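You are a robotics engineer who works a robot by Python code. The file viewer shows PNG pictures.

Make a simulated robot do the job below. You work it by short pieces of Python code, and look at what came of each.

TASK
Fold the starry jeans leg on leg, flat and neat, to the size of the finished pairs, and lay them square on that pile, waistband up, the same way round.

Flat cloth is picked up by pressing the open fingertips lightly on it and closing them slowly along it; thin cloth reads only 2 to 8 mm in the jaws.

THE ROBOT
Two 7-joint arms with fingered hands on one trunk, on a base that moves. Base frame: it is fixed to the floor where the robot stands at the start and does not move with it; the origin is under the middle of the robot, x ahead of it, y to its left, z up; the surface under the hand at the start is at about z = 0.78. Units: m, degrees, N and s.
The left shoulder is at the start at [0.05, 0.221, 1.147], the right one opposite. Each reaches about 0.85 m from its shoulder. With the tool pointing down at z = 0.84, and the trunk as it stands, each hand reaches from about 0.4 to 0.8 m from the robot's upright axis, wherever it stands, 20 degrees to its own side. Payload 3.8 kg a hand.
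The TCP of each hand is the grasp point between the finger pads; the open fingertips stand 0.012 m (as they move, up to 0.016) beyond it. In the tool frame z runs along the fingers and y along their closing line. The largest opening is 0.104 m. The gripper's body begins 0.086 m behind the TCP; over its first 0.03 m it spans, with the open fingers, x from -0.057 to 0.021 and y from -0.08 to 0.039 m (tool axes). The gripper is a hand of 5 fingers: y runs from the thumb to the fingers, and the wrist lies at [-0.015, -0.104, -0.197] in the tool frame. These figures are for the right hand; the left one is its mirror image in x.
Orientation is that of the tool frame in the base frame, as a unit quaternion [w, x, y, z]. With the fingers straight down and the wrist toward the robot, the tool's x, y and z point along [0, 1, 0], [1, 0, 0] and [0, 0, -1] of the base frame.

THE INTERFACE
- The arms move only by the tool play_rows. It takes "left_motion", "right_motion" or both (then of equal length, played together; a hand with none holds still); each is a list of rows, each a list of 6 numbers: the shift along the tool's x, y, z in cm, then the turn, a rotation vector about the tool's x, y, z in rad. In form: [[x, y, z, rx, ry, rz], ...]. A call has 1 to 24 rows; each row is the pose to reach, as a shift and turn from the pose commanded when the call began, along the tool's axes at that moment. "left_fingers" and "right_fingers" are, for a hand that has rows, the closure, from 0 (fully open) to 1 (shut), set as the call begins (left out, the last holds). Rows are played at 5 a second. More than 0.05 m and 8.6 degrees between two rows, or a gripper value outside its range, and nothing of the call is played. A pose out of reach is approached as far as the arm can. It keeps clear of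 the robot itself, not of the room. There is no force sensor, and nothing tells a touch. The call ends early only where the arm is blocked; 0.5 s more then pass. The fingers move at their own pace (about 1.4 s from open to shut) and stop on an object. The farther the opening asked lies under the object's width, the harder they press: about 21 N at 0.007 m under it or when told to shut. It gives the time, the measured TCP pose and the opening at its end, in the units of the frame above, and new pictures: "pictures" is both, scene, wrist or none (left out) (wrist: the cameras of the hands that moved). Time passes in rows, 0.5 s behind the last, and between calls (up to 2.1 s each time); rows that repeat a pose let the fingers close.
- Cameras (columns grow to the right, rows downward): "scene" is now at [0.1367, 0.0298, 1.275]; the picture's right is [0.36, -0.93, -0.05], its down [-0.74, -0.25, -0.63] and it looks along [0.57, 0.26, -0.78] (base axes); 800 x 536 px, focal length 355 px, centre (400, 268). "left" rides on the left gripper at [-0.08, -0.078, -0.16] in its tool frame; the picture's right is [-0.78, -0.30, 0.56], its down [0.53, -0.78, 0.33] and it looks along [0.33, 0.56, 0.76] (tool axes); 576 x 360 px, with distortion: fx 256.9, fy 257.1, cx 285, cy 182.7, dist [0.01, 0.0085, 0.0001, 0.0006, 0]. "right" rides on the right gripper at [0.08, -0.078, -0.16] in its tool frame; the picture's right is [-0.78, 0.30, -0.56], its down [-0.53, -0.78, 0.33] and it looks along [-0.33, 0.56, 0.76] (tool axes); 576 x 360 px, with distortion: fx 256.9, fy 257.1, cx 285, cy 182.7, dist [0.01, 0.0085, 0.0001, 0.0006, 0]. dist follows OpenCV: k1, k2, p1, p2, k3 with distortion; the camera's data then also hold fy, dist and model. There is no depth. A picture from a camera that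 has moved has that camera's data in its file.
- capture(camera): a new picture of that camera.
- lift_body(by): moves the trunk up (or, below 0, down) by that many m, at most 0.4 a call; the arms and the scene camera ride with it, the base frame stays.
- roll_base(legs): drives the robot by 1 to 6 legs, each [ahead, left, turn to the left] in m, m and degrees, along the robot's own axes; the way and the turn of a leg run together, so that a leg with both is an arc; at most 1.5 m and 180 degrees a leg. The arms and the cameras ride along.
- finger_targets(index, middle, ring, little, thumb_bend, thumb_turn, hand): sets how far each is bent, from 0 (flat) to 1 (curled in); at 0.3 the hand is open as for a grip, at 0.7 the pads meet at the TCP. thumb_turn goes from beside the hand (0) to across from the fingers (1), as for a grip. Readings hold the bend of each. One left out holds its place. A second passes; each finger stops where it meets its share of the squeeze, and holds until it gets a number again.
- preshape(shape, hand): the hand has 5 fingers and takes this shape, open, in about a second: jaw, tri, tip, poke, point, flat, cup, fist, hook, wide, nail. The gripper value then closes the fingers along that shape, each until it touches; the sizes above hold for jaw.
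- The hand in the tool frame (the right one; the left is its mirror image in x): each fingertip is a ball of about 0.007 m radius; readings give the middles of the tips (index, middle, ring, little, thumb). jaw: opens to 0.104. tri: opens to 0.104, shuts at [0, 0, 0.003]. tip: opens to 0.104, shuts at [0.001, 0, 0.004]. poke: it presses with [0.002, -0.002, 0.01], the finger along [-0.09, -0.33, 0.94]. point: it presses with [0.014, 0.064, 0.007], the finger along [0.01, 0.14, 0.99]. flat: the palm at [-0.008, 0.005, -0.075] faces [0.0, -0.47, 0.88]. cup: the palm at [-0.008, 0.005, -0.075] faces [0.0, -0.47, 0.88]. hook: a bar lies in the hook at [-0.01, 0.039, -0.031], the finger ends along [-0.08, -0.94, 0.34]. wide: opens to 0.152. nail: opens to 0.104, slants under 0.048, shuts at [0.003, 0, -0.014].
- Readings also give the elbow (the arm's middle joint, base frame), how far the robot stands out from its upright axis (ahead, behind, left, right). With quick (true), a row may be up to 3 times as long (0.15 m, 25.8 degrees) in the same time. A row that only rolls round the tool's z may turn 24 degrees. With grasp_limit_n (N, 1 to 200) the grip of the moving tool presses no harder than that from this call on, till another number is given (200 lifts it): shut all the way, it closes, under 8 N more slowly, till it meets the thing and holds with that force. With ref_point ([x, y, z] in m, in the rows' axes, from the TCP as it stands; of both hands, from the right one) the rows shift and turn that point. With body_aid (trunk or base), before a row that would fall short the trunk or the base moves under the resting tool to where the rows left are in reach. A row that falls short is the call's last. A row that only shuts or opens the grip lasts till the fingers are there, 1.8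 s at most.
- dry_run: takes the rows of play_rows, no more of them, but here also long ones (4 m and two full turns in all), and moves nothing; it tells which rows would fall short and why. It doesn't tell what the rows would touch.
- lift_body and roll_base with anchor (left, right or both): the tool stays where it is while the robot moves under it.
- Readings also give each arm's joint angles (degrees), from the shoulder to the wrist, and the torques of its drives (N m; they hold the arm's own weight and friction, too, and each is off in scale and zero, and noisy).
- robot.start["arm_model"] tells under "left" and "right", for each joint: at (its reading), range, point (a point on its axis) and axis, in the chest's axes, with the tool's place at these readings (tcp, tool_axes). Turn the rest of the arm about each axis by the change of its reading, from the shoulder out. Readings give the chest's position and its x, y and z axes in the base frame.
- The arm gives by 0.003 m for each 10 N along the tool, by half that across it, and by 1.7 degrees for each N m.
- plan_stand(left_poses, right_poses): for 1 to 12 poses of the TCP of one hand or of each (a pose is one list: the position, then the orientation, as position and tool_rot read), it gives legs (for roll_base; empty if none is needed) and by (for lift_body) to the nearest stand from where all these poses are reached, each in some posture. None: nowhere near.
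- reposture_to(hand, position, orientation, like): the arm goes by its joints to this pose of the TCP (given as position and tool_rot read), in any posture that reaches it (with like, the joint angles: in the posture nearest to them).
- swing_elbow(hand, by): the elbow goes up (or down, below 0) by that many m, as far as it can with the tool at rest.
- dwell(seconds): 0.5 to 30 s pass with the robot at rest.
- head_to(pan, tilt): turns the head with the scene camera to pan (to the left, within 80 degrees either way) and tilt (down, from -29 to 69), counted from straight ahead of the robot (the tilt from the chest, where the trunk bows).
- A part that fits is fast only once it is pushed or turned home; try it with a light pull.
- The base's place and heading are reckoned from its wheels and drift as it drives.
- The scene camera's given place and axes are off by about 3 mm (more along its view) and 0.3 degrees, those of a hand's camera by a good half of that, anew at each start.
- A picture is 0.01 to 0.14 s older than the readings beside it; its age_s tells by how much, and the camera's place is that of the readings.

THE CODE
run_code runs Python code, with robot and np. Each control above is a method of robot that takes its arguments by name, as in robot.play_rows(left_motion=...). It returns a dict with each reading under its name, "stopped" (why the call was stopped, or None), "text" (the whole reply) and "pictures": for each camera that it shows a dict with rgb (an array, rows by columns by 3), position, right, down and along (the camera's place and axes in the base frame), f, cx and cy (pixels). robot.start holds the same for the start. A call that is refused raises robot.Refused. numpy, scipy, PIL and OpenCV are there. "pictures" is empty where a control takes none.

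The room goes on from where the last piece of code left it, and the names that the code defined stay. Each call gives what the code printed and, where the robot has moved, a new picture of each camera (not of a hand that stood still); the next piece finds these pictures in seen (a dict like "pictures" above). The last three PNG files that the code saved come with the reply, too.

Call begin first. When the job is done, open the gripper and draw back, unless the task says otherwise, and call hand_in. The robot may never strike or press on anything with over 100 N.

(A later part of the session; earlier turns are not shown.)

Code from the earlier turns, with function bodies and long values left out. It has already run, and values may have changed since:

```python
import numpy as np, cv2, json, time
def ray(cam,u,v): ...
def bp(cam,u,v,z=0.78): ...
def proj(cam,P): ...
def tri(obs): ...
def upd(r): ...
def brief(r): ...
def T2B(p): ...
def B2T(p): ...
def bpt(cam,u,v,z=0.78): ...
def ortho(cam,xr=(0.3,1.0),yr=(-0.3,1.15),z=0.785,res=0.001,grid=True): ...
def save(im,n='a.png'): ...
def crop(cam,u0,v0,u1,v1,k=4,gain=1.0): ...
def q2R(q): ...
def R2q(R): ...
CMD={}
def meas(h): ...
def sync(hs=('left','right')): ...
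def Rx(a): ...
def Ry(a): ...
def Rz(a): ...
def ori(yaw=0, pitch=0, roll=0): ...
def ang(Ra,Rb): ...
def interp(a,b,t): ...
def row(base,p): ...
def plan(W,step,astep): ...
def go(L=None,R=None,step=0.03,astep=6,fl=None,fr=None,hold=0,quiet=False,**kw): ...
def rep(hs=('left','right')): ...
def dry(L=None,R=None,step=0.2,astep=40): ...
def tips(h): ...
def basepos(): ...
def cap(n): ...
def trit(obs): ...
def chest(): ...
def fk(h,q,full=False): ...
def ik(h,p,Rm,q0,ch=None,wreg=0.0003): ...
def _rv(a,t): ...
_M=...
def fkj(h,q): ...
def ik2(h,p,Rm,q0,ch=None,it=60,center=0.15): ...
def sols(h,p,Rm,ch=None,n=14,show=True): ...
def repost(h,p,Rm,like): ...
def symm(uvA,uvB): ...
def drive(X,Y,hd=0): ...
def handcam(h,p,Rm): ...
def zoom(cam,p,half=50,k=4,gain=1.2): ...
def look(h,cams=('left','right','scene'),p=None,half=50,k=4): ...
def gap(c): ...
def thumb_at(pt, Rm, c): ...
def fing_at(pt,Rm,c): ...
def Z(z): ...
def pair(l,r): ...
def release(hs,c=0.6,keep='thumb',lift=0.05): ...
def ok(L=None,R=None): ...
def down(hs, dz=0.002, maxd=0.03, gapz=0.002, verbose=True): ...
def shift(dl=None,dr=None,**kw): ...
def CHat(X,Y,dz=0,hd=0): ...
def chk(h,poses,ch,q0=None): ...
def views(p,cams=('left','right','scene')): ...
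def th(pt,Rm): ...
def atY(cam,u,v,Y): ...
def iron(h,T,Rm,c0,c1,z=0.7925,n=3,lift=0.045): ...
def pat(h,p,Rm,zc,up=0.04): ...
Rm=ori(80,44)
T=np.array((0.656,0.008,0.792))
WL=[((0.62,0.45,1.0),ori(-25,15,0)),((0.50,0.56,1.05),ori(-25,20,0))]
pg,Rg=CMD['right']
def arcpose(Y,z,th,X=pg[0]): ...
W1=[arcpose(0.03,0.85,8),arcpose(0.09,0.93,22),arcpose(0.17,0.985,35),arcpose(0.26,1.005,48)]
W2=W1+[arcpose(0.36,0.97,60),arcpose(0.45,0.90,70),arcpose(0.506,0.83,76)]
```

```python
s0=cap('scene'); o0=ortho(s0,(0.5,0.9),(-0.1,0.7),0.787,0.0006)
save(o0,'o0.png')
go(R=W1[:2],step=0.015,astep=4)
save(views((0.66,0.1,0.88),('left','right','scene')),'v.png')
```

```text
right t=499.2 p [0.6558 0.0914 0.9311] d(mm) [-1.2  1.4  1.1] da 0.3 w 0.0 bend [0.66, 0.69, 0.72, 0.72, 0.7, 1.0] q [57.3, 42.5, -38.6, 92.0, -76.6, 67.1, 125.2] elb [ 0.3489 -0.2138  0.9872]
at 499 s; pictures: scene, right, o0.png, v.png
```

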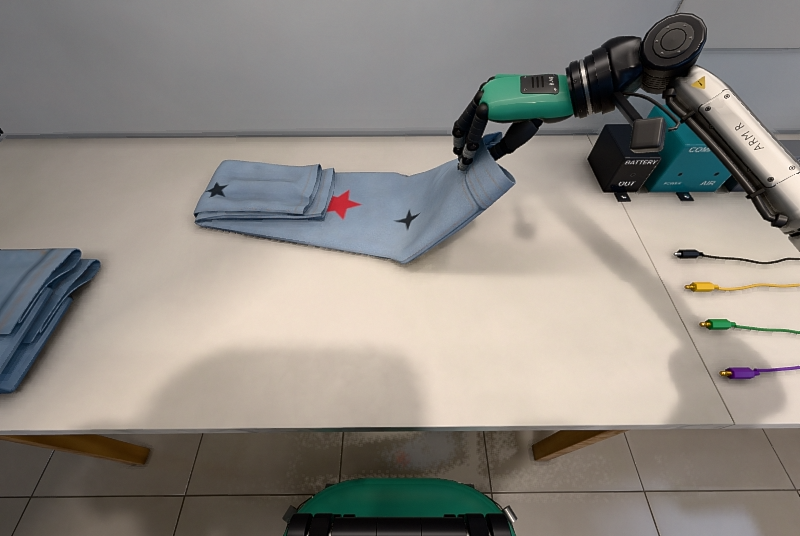

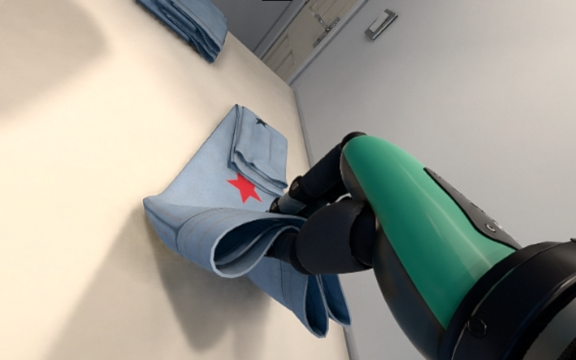

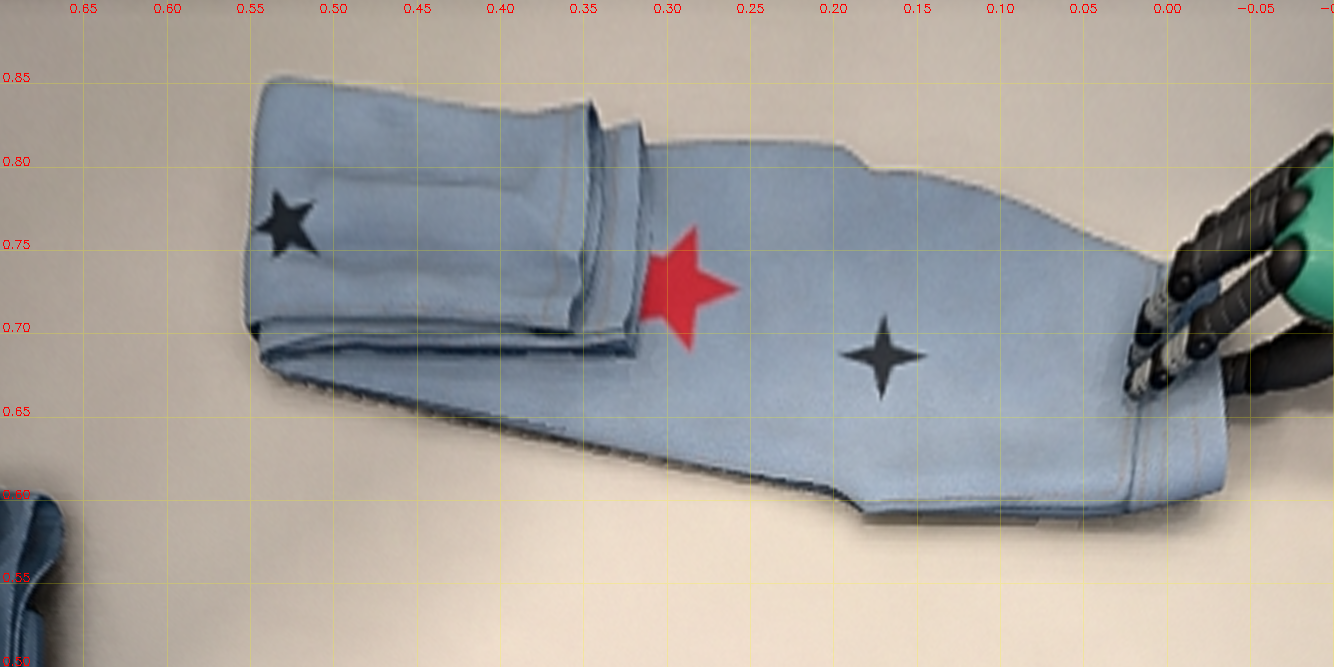

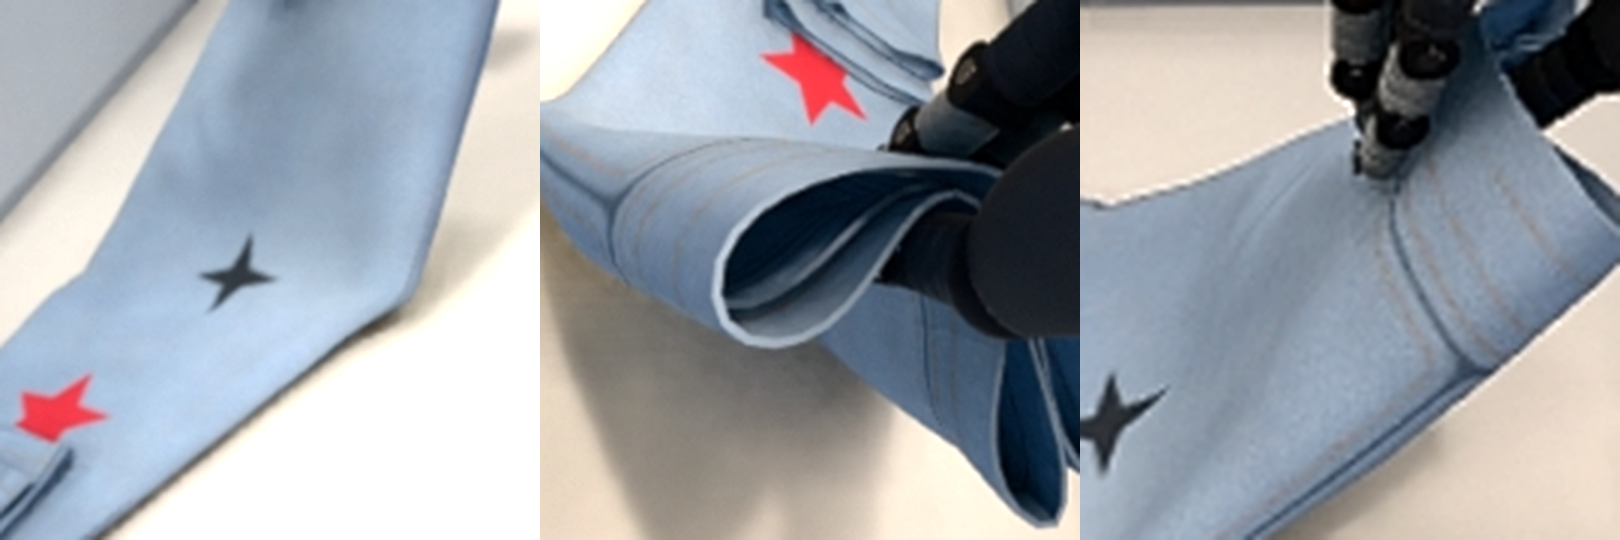

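```python
print(_M['right']['rg']); print(chest()[0])
for by in [0.45,0.55,0.65]:
    print('base',by)
    chk('right',[arcpose(0.09,0.93,22),arcpose(0.17,0.985,35),arcpose(0.26,1.005,48),arcpose(0.36,0.97,60),arcpose(0.45,0.90,70),arcpose(0.506,0.83,76)],CHat(0.108,by,chest()[0][2]-1.129))
```

```text
[[ -66.  170.]
 [ -23.  147.]
 [-147.  147.]
 [   2.  144.]
 [-164.  164.]
 [-115.  115.]
 [-172.  172.]]
[0.1268 0.19   1.1308]
base 0.45
   right [0.657 0.09  0.93 ] [ 73.  63. -58.  61. -45.  86.  90.] err 0.000 margin 29 [ 0.31 -0.02  1.07]
   right [0.657 0.17  0.985] [ 89.  65. -69.  82. -56.  77. 111.] err 0.000 margin 38 [ 0.32 -0.02  1.11]
   right [0.657 0.26  1.005] [100.  55. -78.  90. -69.  75. 130.] err 0.000 margin 40 [0.36 0.01 1.13]
   right [0.657 0.36  0.97 ] [104.  38. -86.  90. -82.  74. 146.] err 0.000 margin 26 [0.41 0.07 1.15]
   right [0.657 0.45  0.9  ] [101.  18. -92.  79. -92.  74. 155.] err 0.000 margin 17 [0.45 0.17 1.13]
   right [0.657 0.506 0.83 ] [  93.    2.  -94.   64. -100.   75.  156.] err 0.000 margin 16 [0.46 0.25 1.09]
base 0.55
   right [0.657 0.09  0.93 ] [ 89.  47. -62.  12. -55. 109.  70.] err 0.001 margin 6 [0.39 0.13 1.1 ]
   right [0.657 0.17  0.985] [ 90.  66. -69.  66. -53.  88.  98.] err 0.000 margin 27 [0.31 0.07 1.11]
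   right [0.657 0.26  1.005] [ 98.  62. -74.  84. -66.  82. 117.] err 0.000 margin 33 [0.33 0.08 1.13]
   right [0.657 0.36  0.97 ] [101.  51. -82.  92. -80.  78. 135.] err 0.000 margin 37 [0.37 0.12 1.13]
   right [0.657 0.45  0.9  ] [ 98.  34. -88.  90. -93.  76. 148.] err 0.000 margin 24 [0.42 0.19 1.12]
   right [0.657 0.506 0.83 ] [  91.   21.  -91.   80. -103.   76.  153.] err 0.000 margin 19 [0.45 0.25 1.08]
base 0.65
   right [0.657 0.09  0.93 ] [ 93.  49. -34.   5. -90. 112.  63.] err 0.079 margin 3 [0.37 0.22 1.13]
   right [0.657 0.17  0.985] [106.  37. -65.   5. -75. 112.  63.] err 0.100 margin 3 [0.41 0.28 1.16]
   right [0.657 0.26  1.005] [119. -20. -84.   5. -87. 112.  13.] err 0.899 margin 3 [0.41 0.56 1.22]
   right [0.657 0.36  0.97 ] [110. -20. -87.   5. -88. 112.  28.] err 0.692 margin 3 [0.43 0.56 1.18]
   right [0.657 0.45  0.9  ] [105. -20. -86.   5. -87. 101.  39.] err 0.578 margin 3 [0.43 0.56 1.15]
   right [0.657 0.506 0.83 ] [ 99. -20. -85.   5. -86.  89.  46.] err 0.514 margin 3 [0.43 0.56 1.12]
at 499 s; pictures: none, as the robot has not moved
```

```python
r=upd(robot.roll_base(legs=[[0,0.15,0]],anchor='right')); sync(); print(r['stopped'],basepos()); rep(['right'])
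if ok(R=W1[2:]): go(R=W1[2:],step=0.015,astep=4)
r=upd(robot.roll_base(legs=[[0,0.17,0]],anchor='right')); sync(); print(r['stopped'],basepos()); rep(['right','left'])
s=cap('scene'); save(ortho(s,(0.5,0.9),(-0.1,0.7),0.787,0.0006),'o.png')
```

```text
None (array([0.1056, 0.3391]), np.float64(-0.29999999999999893))
right t=502.9 p [0.6567 0.0919 0.9318] d(mm) [0. 0. 0.] da 0.0 w 0.0 bend [0.66, 0.69, 0.72, 0.72, 0.7, 1.0] q [54.6, 53.5, -30.9, 80.9, -64.4, 79.7, 109.3] elb [ 0.3123 -0.1092  1.0133]
right t=506.2 p [0.6563 0.2605 1.0045] d(mm) [-0.7  0.5 -0.5] da 0.2 w 0.0 bend [0.66, 0.69, 0.72, 0.72, 0.7, 1.0] q [82.1, 33.9, -51.5, 90.4, -92.5, 86.2, 144.7] elb [ 0.4114 -0.027   1.0619]
None (array([0.1119, 0.5092]), np.float64(-0.1999999999999993))
right t=510.3 p [0.6549 0.2568 1.0042] d(mm) [0. 0. 0.] da 0.0 w 0.0 bend [0.66, 0.69, 0.72, 0.72, 0.7, 1.0] q [77.0, 52.2, -43.4, 87.4, -82.5, 91.6, 125.9] elb [0.3523 0.066  1.0671]
left t=510.3 p [0.5015 0.8763 1.0498] d(mm) [0. 0. 0.] da 0.0 w 0.0734 bend [0.42, 0.42, 0.42, 0.43, 0.42, 0.99] q [12.3, 39.2, 49.7, 132.0, 80.2, -99.2, -11.8] elb [0.1972 0.9314 0.9114]
at 510 s; pictures: scene, right, left, o.png
```

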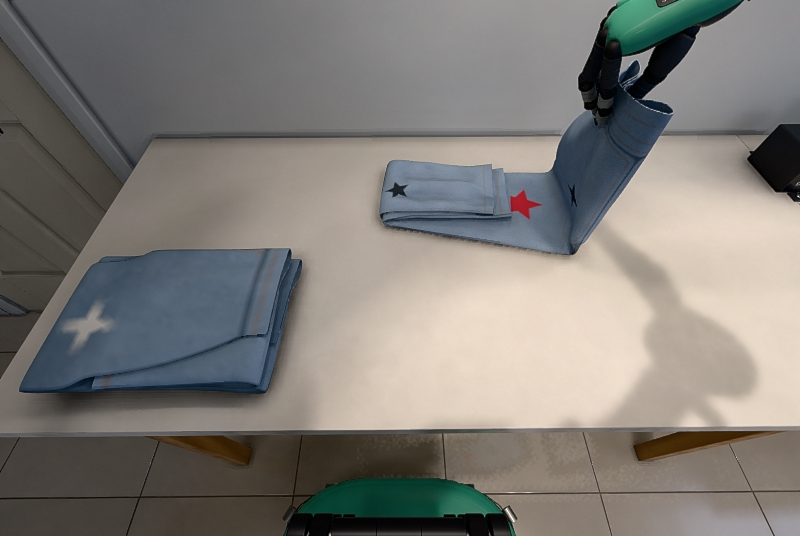

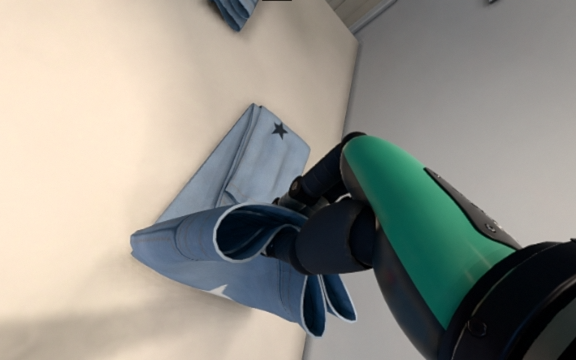

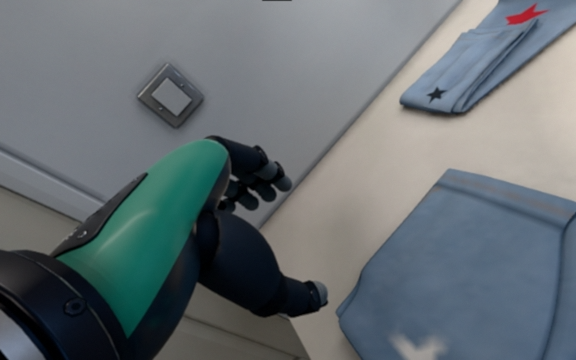

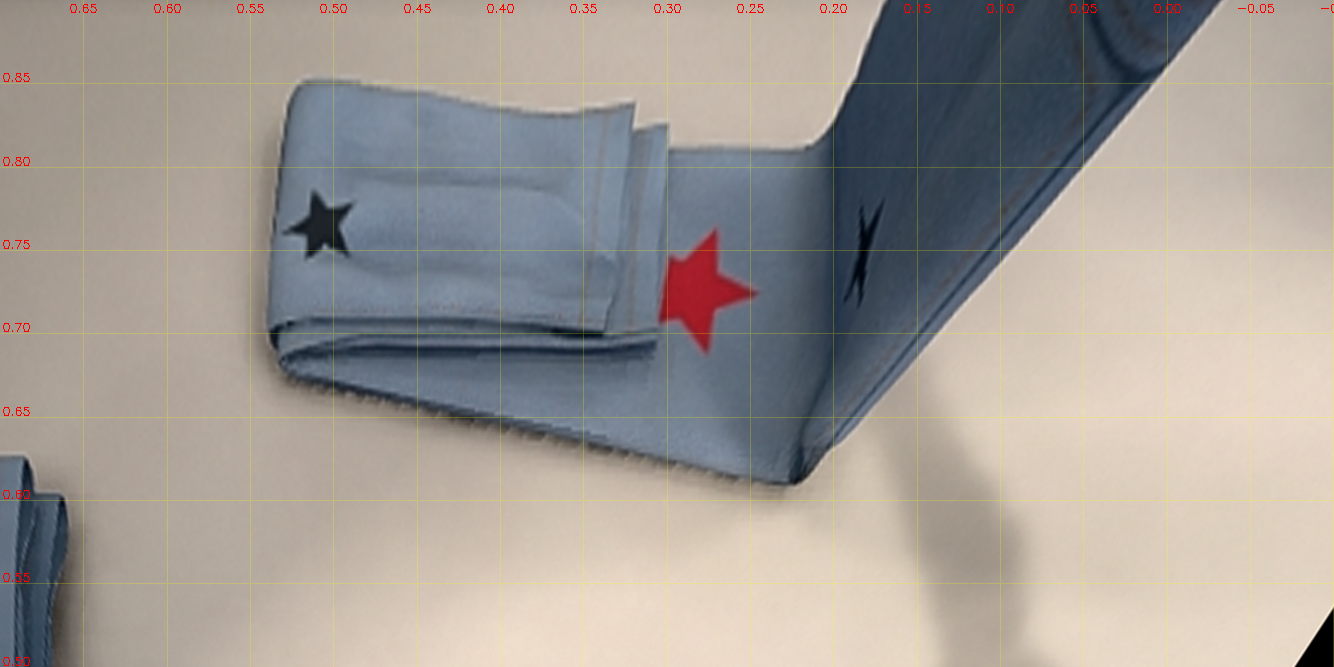

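```python
W3=[arcpose(0.35,0.97,60),arcpose(0.43,0.91,70),arcpose(0.475,0.86,76)]
if ok(R=W3): go(R=W3,step=0.012,astep=4)
s=cap('scene'); save(ortho(s,(0.5,0.9),(-0.1,0.7),0.80,0.0006),'o.png')
save(views((0.68,0.42,0.82)),'v.png')
```

```text
right t=515.8 p [0.6584 0.474  0.8602] d(mm) [ 1.4 -1.   0.2] da 0.5 w 0.0 bend [0.66, 0.69, 0.72, 0.72, 0.7, 1.0] q [81.3, 16.4, -71.7, 79.5, -115.9, 89.7, 150.2] elb [0.4441 0.2274 1.0402]
at 516 s; pictures: scene, right, o.png, v.png
```

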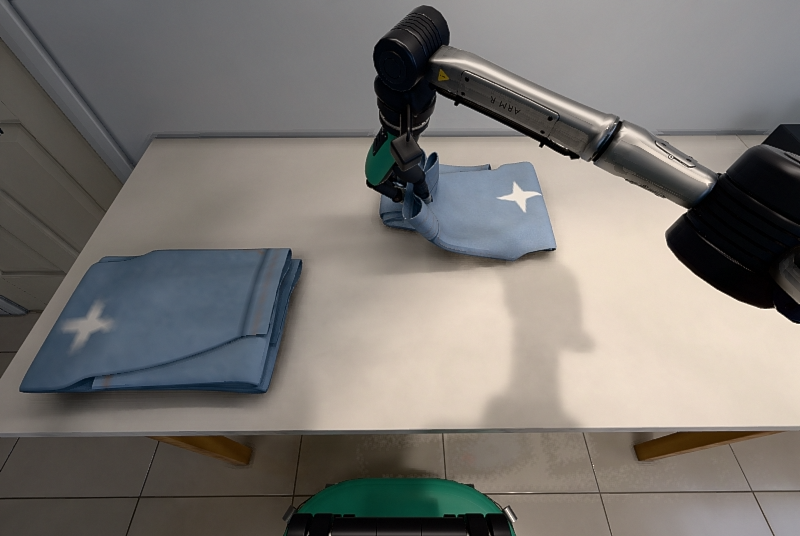

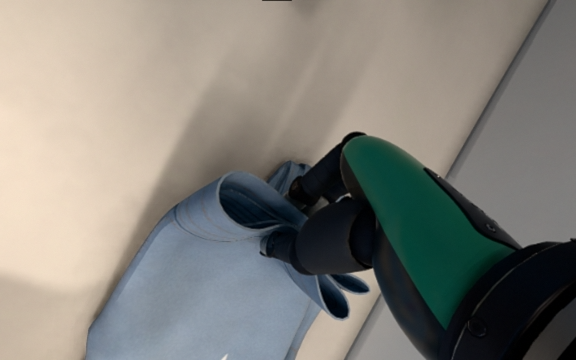

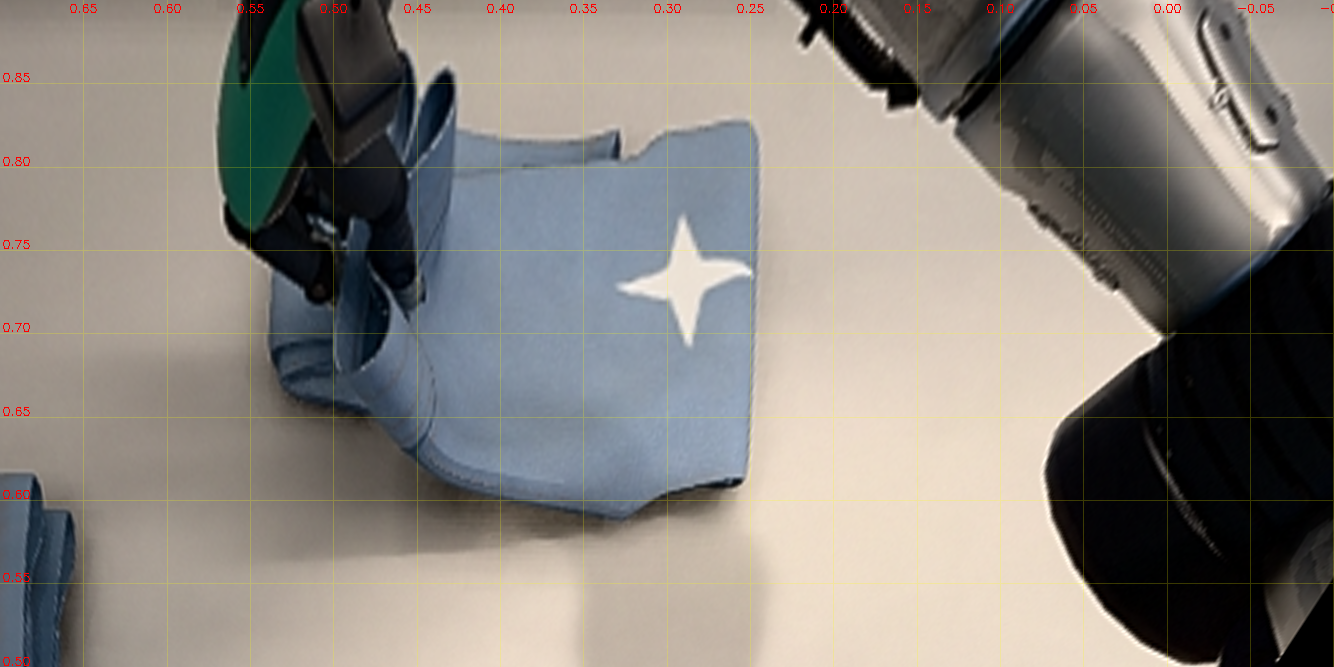

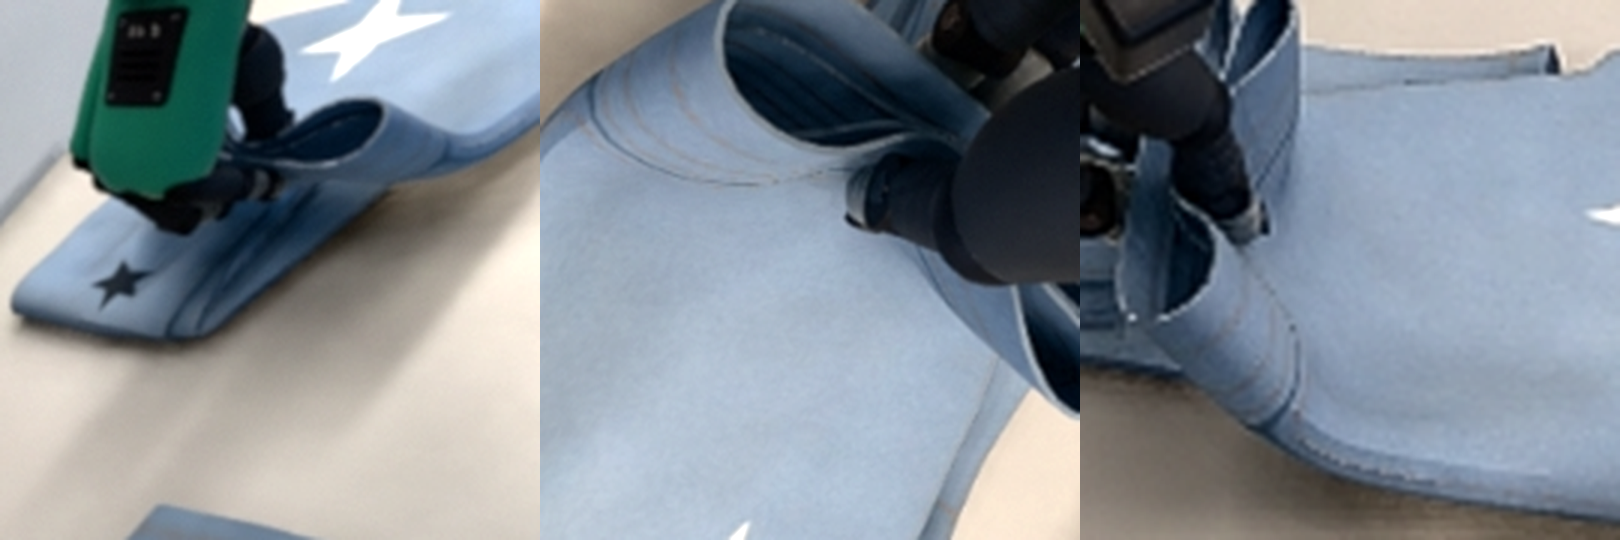

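```python
W4=[arcpose(0.489,0.84,81),arcpose(0.496,0.825,85)]
if ok(R=W4): go(R=W4,step=0.006,astep=3)
save(views((0.68,0.5,0.81)),'v.png')
print(tips('right'))
```

```text
right t=518.3 p [0.659  0.4949 0.8238] d(mm) [ 2.  -1.1 -1.2] da 0.4 w 0.0 bend [0.66, 0.69, 0.72, 0.72, 0.7, 1.0] q [81.5, 7.3, -78.0, 69.9, -120.9, 90.8, 151.1] elb [0.4463 0.276  1.0383]
[[0.6538 0.4955 0.816 ]
 [0.6714 0.4948 0.8173]
 [0.6876 0.4938 0.8283]
 [0.6996 0.5034 0.839 ]
 [0.658  0.4839 0.8277]]
at 518 s; pictures: scene, right, v.png
```

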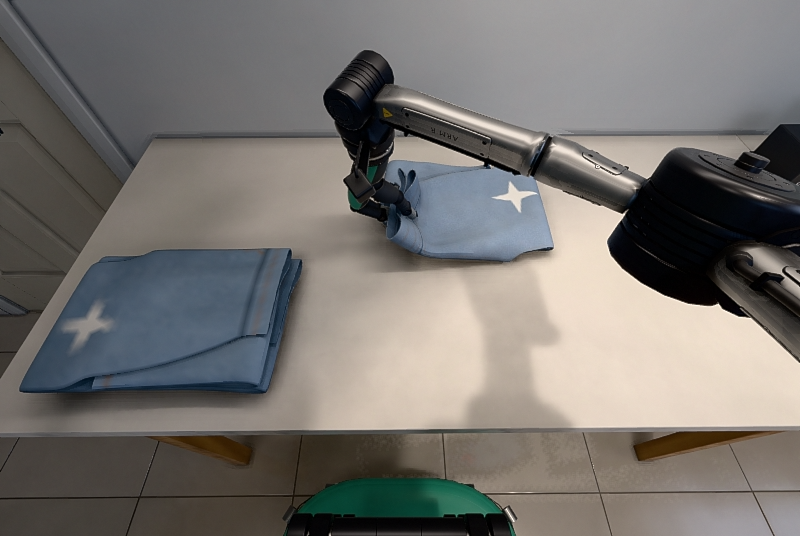

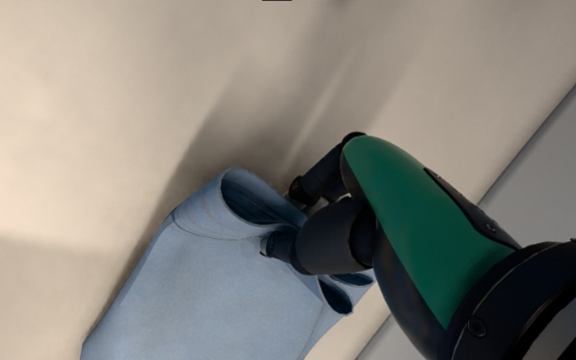

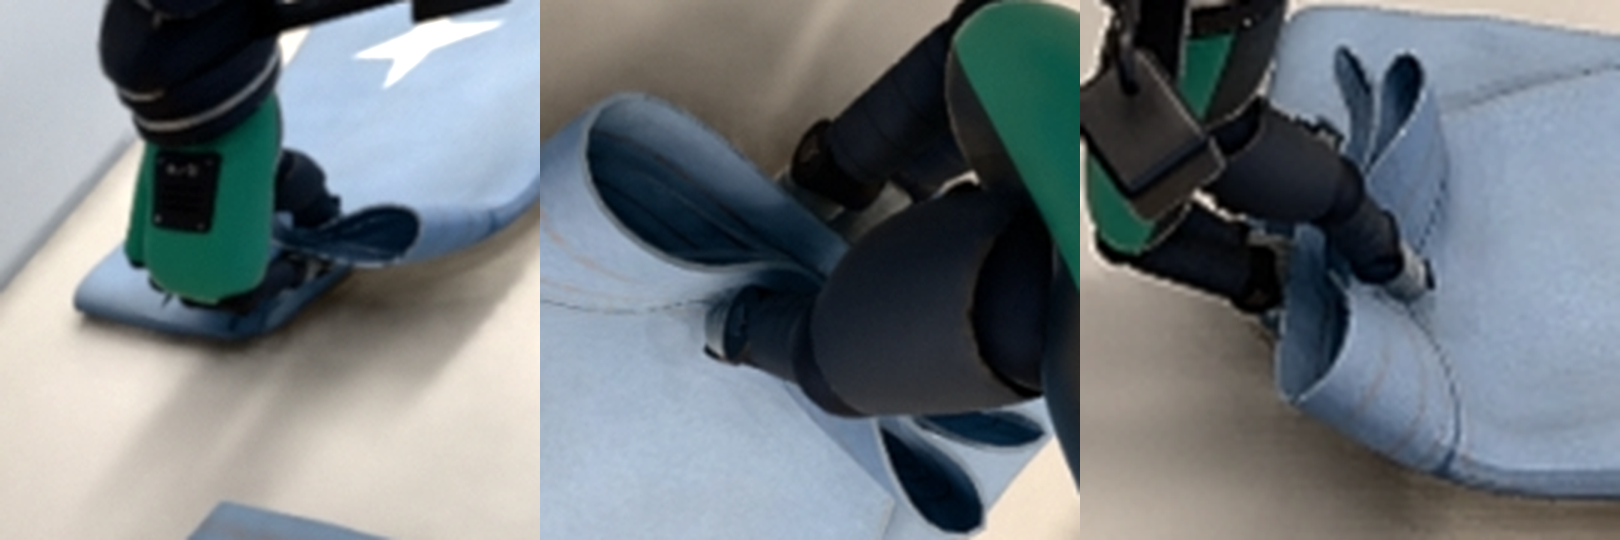

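```python
shift(dr=(0.004,0.0,0.001),step=0.004,quiet=True)
p,Rm=CMD['right']; F=p+Rm@np.array([0,0.008,0.004])
for c in [0.85,0.7]:
    go(R=(fing_at(F+Z(0.001),Rm,c),Rm),fr=c,step=0.005,quiet=True,grasp_limit_n=200)
print(tips('right'))
shift(dr=(0,0.035,0.002),step=0.006,quiet=True)
shift(dr=(0,0.035,0.008),step=0.008,quiet=True)
shift(dr=(0,0.01,0.06),step=0.015)
s=cap('scene'); save(ortho(s,(0.5,0.9),(-0.1,0.7),0.80,0.0006),'o.png')
save(views((0.68,0.48,0.81)),'v.png')
```

```text
[[0.6579 0.4987 0.8169]
 [0.6746 0.4991 0.8206]
 [0.6898 0.4997 0.8259]
 [0.7028 0.5095 0.8363]
 [0.6571 0.4646 0.8489]]
right t=525.4 p [0.6594 0.5655 0.9048] d(mm) [ 0.3  0.9 -2. ] da 0.3 w 0.0321 bend [0.58, 0.58, 0.58, 0.58, 0.58, 1.0] q [96.3, -5.9, -85.2, 55.6, -106.2, 91.0, 152.0] elb [0.4523 0.3411 1.1113]
at 525 s; pictures: scene, right, o.png, v.png
```

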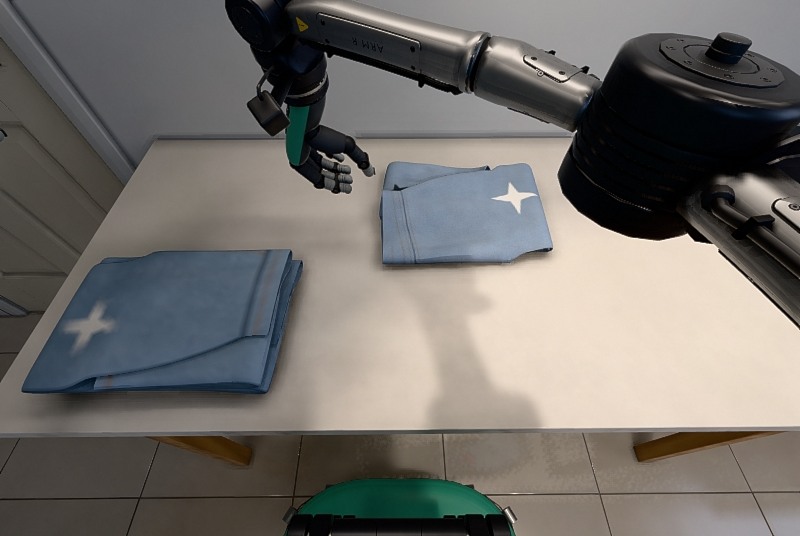

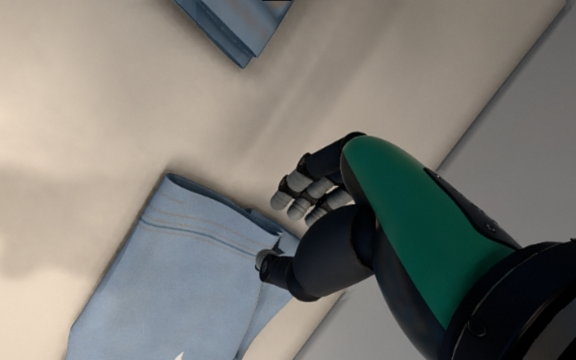

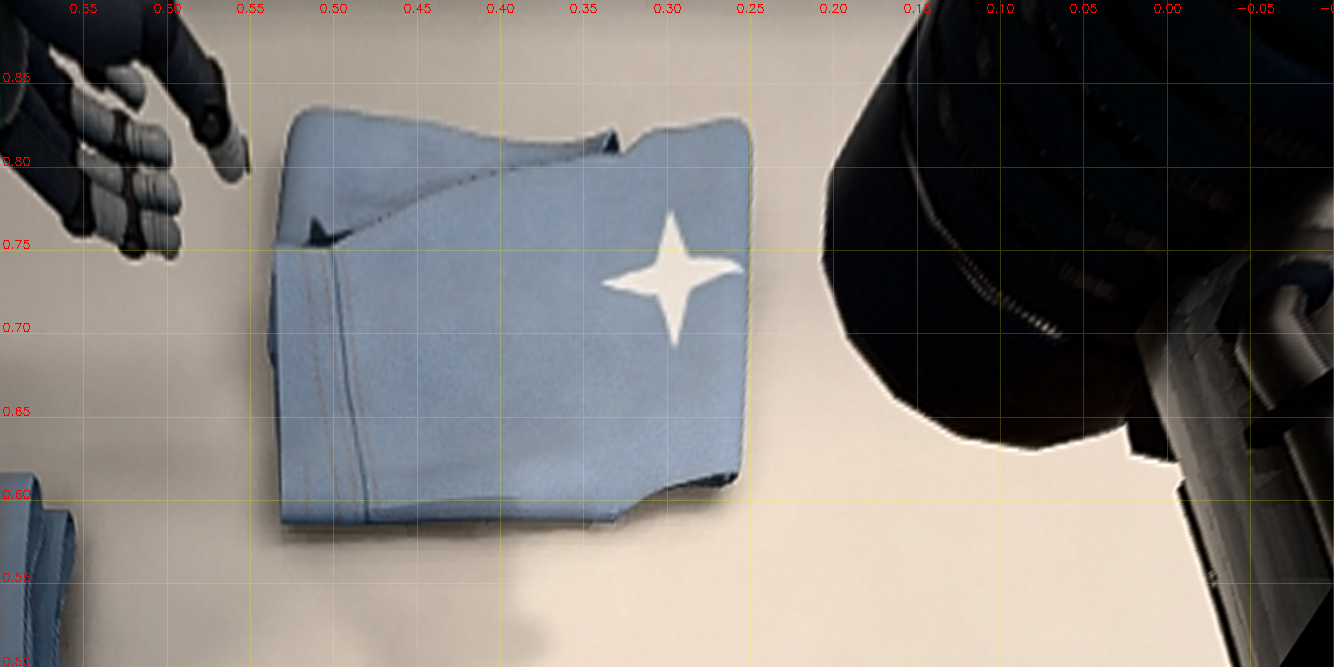

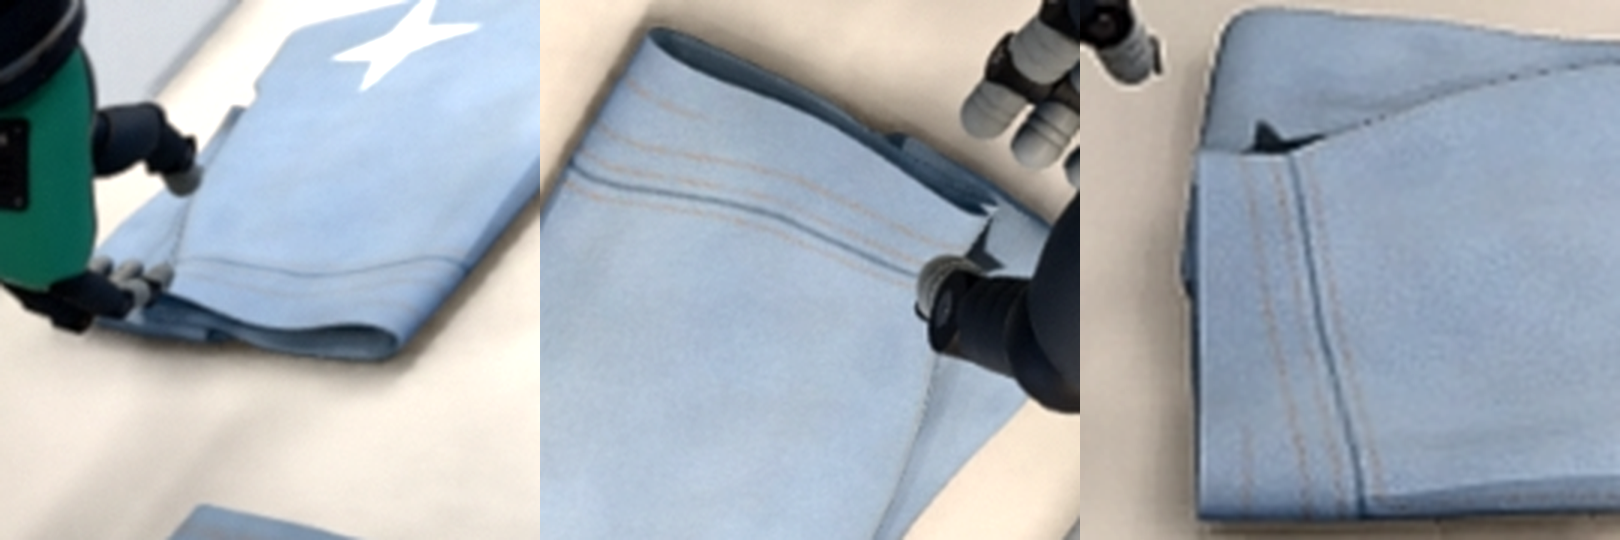

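```python
W=[((0.66,0.50,0.97),Rx(-60)@Rg),((0.62,0.36,0.98),ori(55,10)),((0.60,0.22,0.96),ori(15,10))]
if ok(R=W): go(R=W,step=0.035,astep=7,fr=0.05)
s=cap('scene'); rr=cap('right'); ll=cap('left')
save(ortho(s,(0.33,0.9),(0.1,1.05),0.81,0.0006),'o.png')
save(np.hstack([cv2.resize(ll['rgb'],None,fx=1.4,fy=1.4),cv2.resize(rr['rgb'],None,fx=1.4,fy=1.4)]),'w.png')
```

```text
right t=530.0 p [0.6015 0.2209 0.9603] d(mm) [1.5 0.9 0.3] da 0.2 w 0.0946 bend [0.32, 0.32, 0.32, 0.33, 0.34, 0.97] q [27.1, 19.7, 14.9, 127.9, -144.0, 101.2, 172.6] elb [0.2741 0.179  0.8712]
at 530 s; pictures: scene, right, o.png, w.png
```

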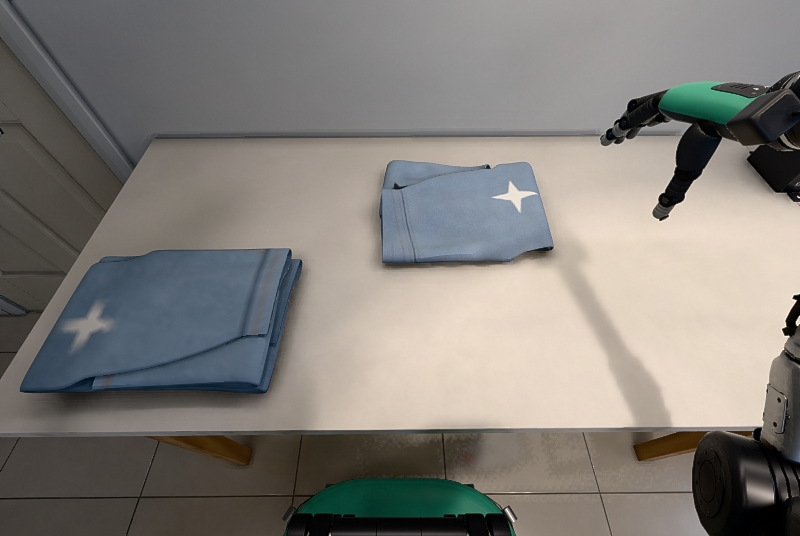

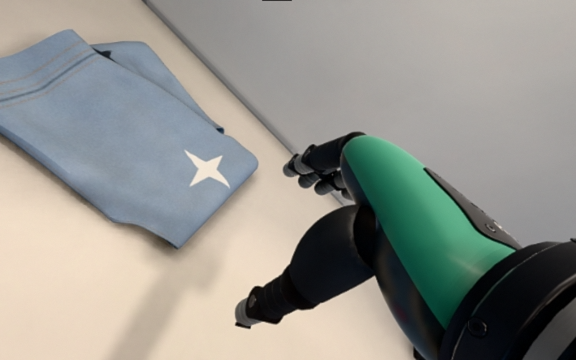

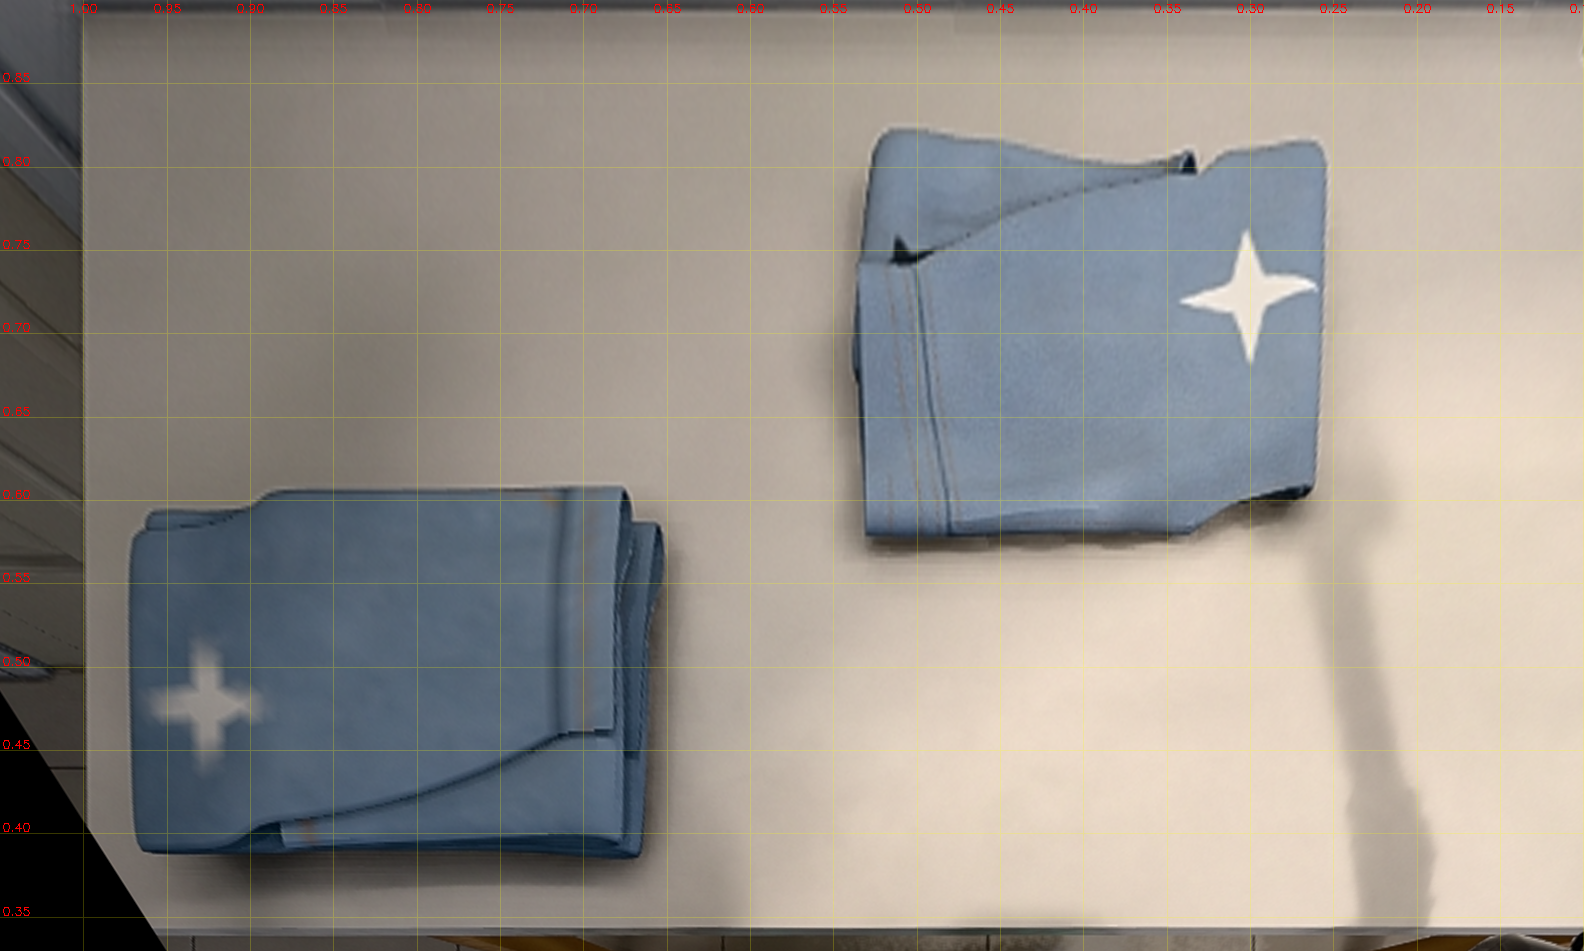

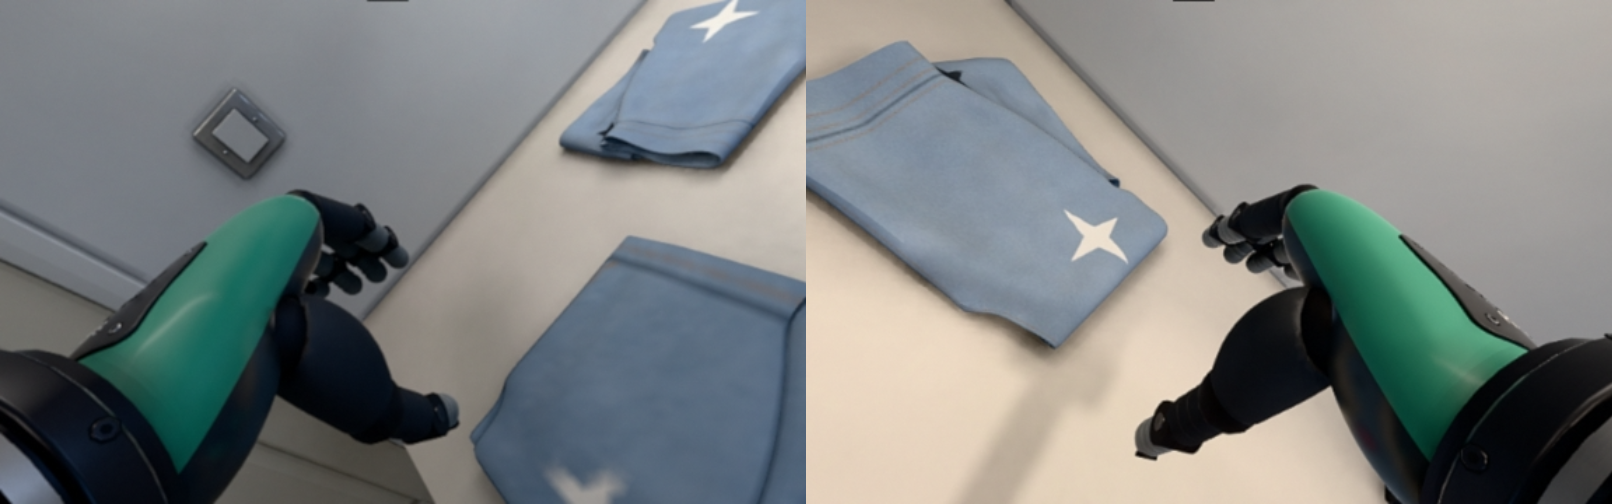

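```python
drive(0.02,0.51,0)
rep(['left','right'])
sols('right',(0.56,0.22,1.0),ori(5,10))
```

```text
None (array([0.0154, 0.5083]), np.float64(-0.5))
left t=531.8 p [0.41   0.8784 1.0485] d(mm) [0. 0. 0.] da 0.0 w 0.0734 bend [0.42, 0.42, 0.42, 0.43, 0.42, 0.99] q [12.3, 39.2, 49.7, 132.0, 80.2, -99.2, -11.8] elb [0.1086 0.9302 0.9103]
right t=531.8 p [0.5097 0.2223 0.9589] d(mm) [0. 0. 0.] da 0.0 w 0.0946 bend [0.32, 0.32, 0.32, 0.33, 0.34, 0.97] q [27.3, 19.7, 14.7, 127.8, -144.2, 101.2, 172.7] elb [0.1838 0.1799 0.8716]
     [ 69.  75. -47. 119.  62. -67.  38.] margin 25 elbow [0.17 0.01 1.09]
     [  87.   78.  -67.  119. -116.   63. -140.] margin 25 elbow [0.16 0.01 1.11]
at 532 s; pictures: scene, right, left
```

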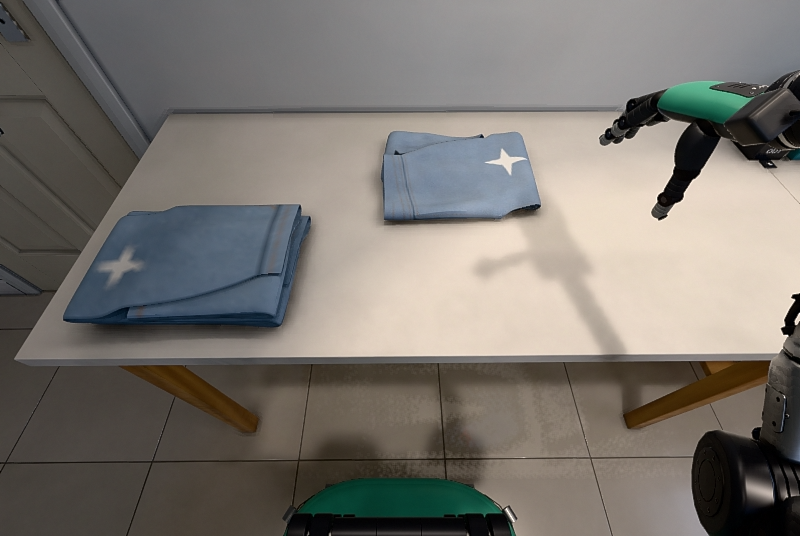

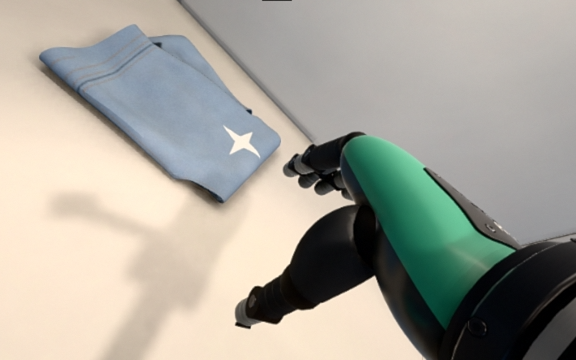

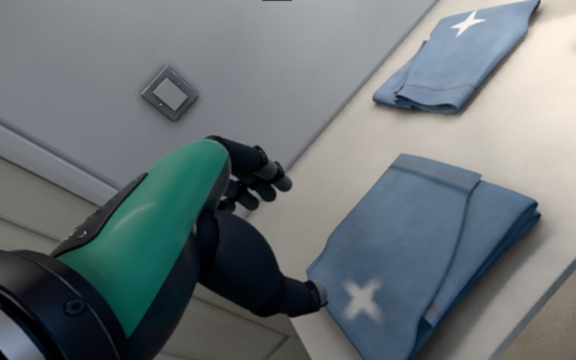

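```python
if ok(R=((0.52,0.18,1.02),ori(15,14))): go(R=((0.52,0.18,1.02),ori(15,14)),quiet=True)
repost('right',(0.54,0.20,1.02),ori(5,10),[55,60,-45,120,50,-70,42])
Rm=ori(-5,0)
poses=[((0.715,0.40,0.81),ori(-5,0)),((0.66,0.39,0.81),ori(25,0)),((0.60,0.38,0.81),ori(55,0)),((0.54,0.37,0.81),ori(85,0)),((0.46,0.37,0.81),ori(85,0))]
chk('right',poses,chest())
print(ok(R=[((0.70,0.39,0.87),ori(-5,0))]+poses))
```

```text
None
right t=537.9 p [0.5398 0.2006 1.02  ] d(mm) [0. 0. 0.] da 0.0 w 0.0946 bend [0.32, 0.32, 0.32, 0.33, 0.34, 0.97] q [55.6, 78.4, -29.9, 121.3, 66.0, -68.6, 34.3] elb [0.1394 0.0039 1.0913]
   right [0.715 0.4   0.81 ] [ 71.  18. -59.  63.  31. -67.  46.] err 0.000 margin 41 [0.33 0.22 1.  ]
   right [0.66 0.39 0.81] [ 65.  32. -58.  80.  50. -60.  15.] err 0.000 margin 55 [0.3  0.15 0.99]
   right [0.6  0.38 0.81] [ 60.  39. -53.  86.  73. -62. -22.] err 0.000 margin 53 [0.27 0.12 0.98]
   right [0.54 0.37 0.81] [ 59.  42. -52.  88.  90. -73. -54.] err 0.000 margin 42 [0.26 0.1  0.99]
   right [0.46 0.37 0.81] [ 50.  54. -50. 109.  90. -68. -46.] err 0.000 margin 35 [0.21 0.06 0.99]
True
at 538 s; pictures: scene, right
```

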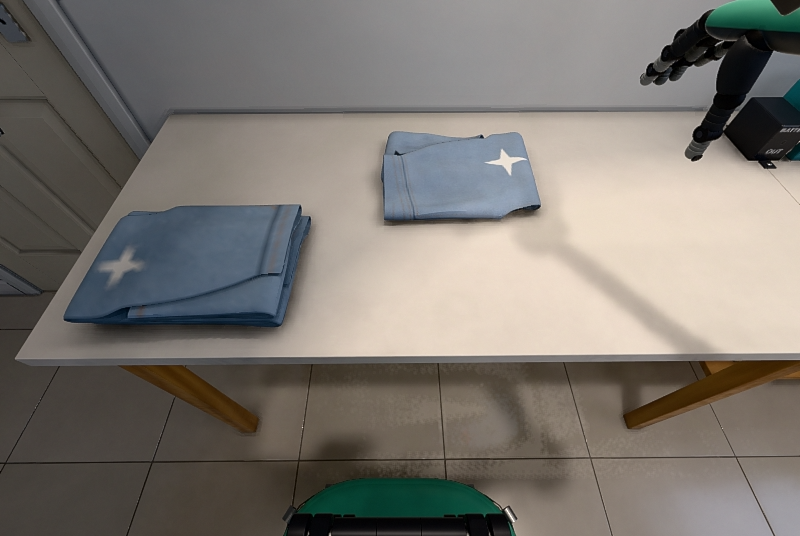

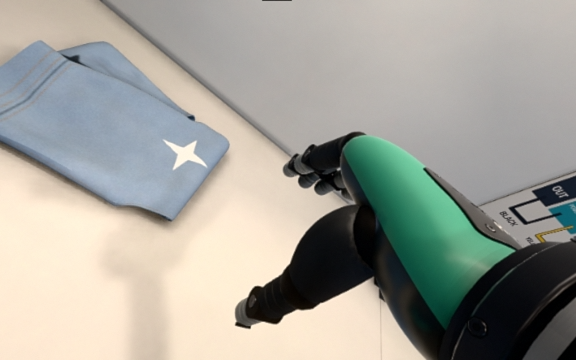

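```python
s=cap('scene'); save(ortho(s,(0.28,0.9),(0.1,1.05),0.781,0.0006),'o.png')
Rm=ori(-30,0)
W=[((0.66,0.33,0.92),ori(-15,0)),((0.728,0.405,0.85),Rm)]
if ok(R=W+[((0.728,0.405,0.80),Rm)]):
    go(R=W,fr=0.1,grasp_limit_n=200)
    go(R=((0.728,0.405,0.818),Rm),step=0.008,hold=1)
    down(['right'],dz=0.002,maxd=0.022,gapz=0.0022)
    print(tips('right'))
save(views((0.72,0.40,0.80)),'v.png')
```

```text
right t=540.9 p [0.7288 0.405  0.8493] d(mm) [ 0.8  0.  -0.7] da 0.2 w 0.0952 bend [0.33, 0.34, 0.34, 0.35, 0.33, 0.97] q [77.0, 7.5, -57.9, 52.3, 20.9, -81.2, 66.1] elb [0.3453 0.2713 1.0243]
right t=542.2 p [0.7285 0.4054 0.8181] d(mm) [0.5 0.4 0.1] da 0.2 w 0.0952 bend [0.33, 0.34, 0.34, 0.35, 0.33, 0.97] q [74.9, 6.4, -58.5, 49.3, 19.5, -77.7, 66.9] elb [0.3453 0.2783 1.0147]
right cmd 0.8160 meas 0.8154 [19.13, -0.5, 3.6, 5.86]
right cmd 0.8140 meas 0.8144 [19.27, -1.3, 3.24, 5.91]
right cmd 0.8120 meas 0.8114 [18.52, -1.42, 3.19, 5.89]
right cmd 0.8100 meas 0.8109 [18.46, -1.37, 3.53, 5.65]
right cmd 0.8080 meas 0.8084 [17.51, -0.67, 3.02, 5.86]
right cmd 0.8060 meas 0.8078 [16.79, -1.66, 2.84, 5.27]
right cmd 0.8040 meas 0.8068 [16.33, -1.66, 2.54, 4.79]
[[0.7778 0.3835 0.802 ]
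 [0.7693 0.3683 0.8031]
 [0.7581 0.3569 0.8073]
 [0.7509 0.3437 0.8219]
 [0.6845 0.4294 0.8039]]
at 547 s; pictures: scene, right, o.png, v.png
```

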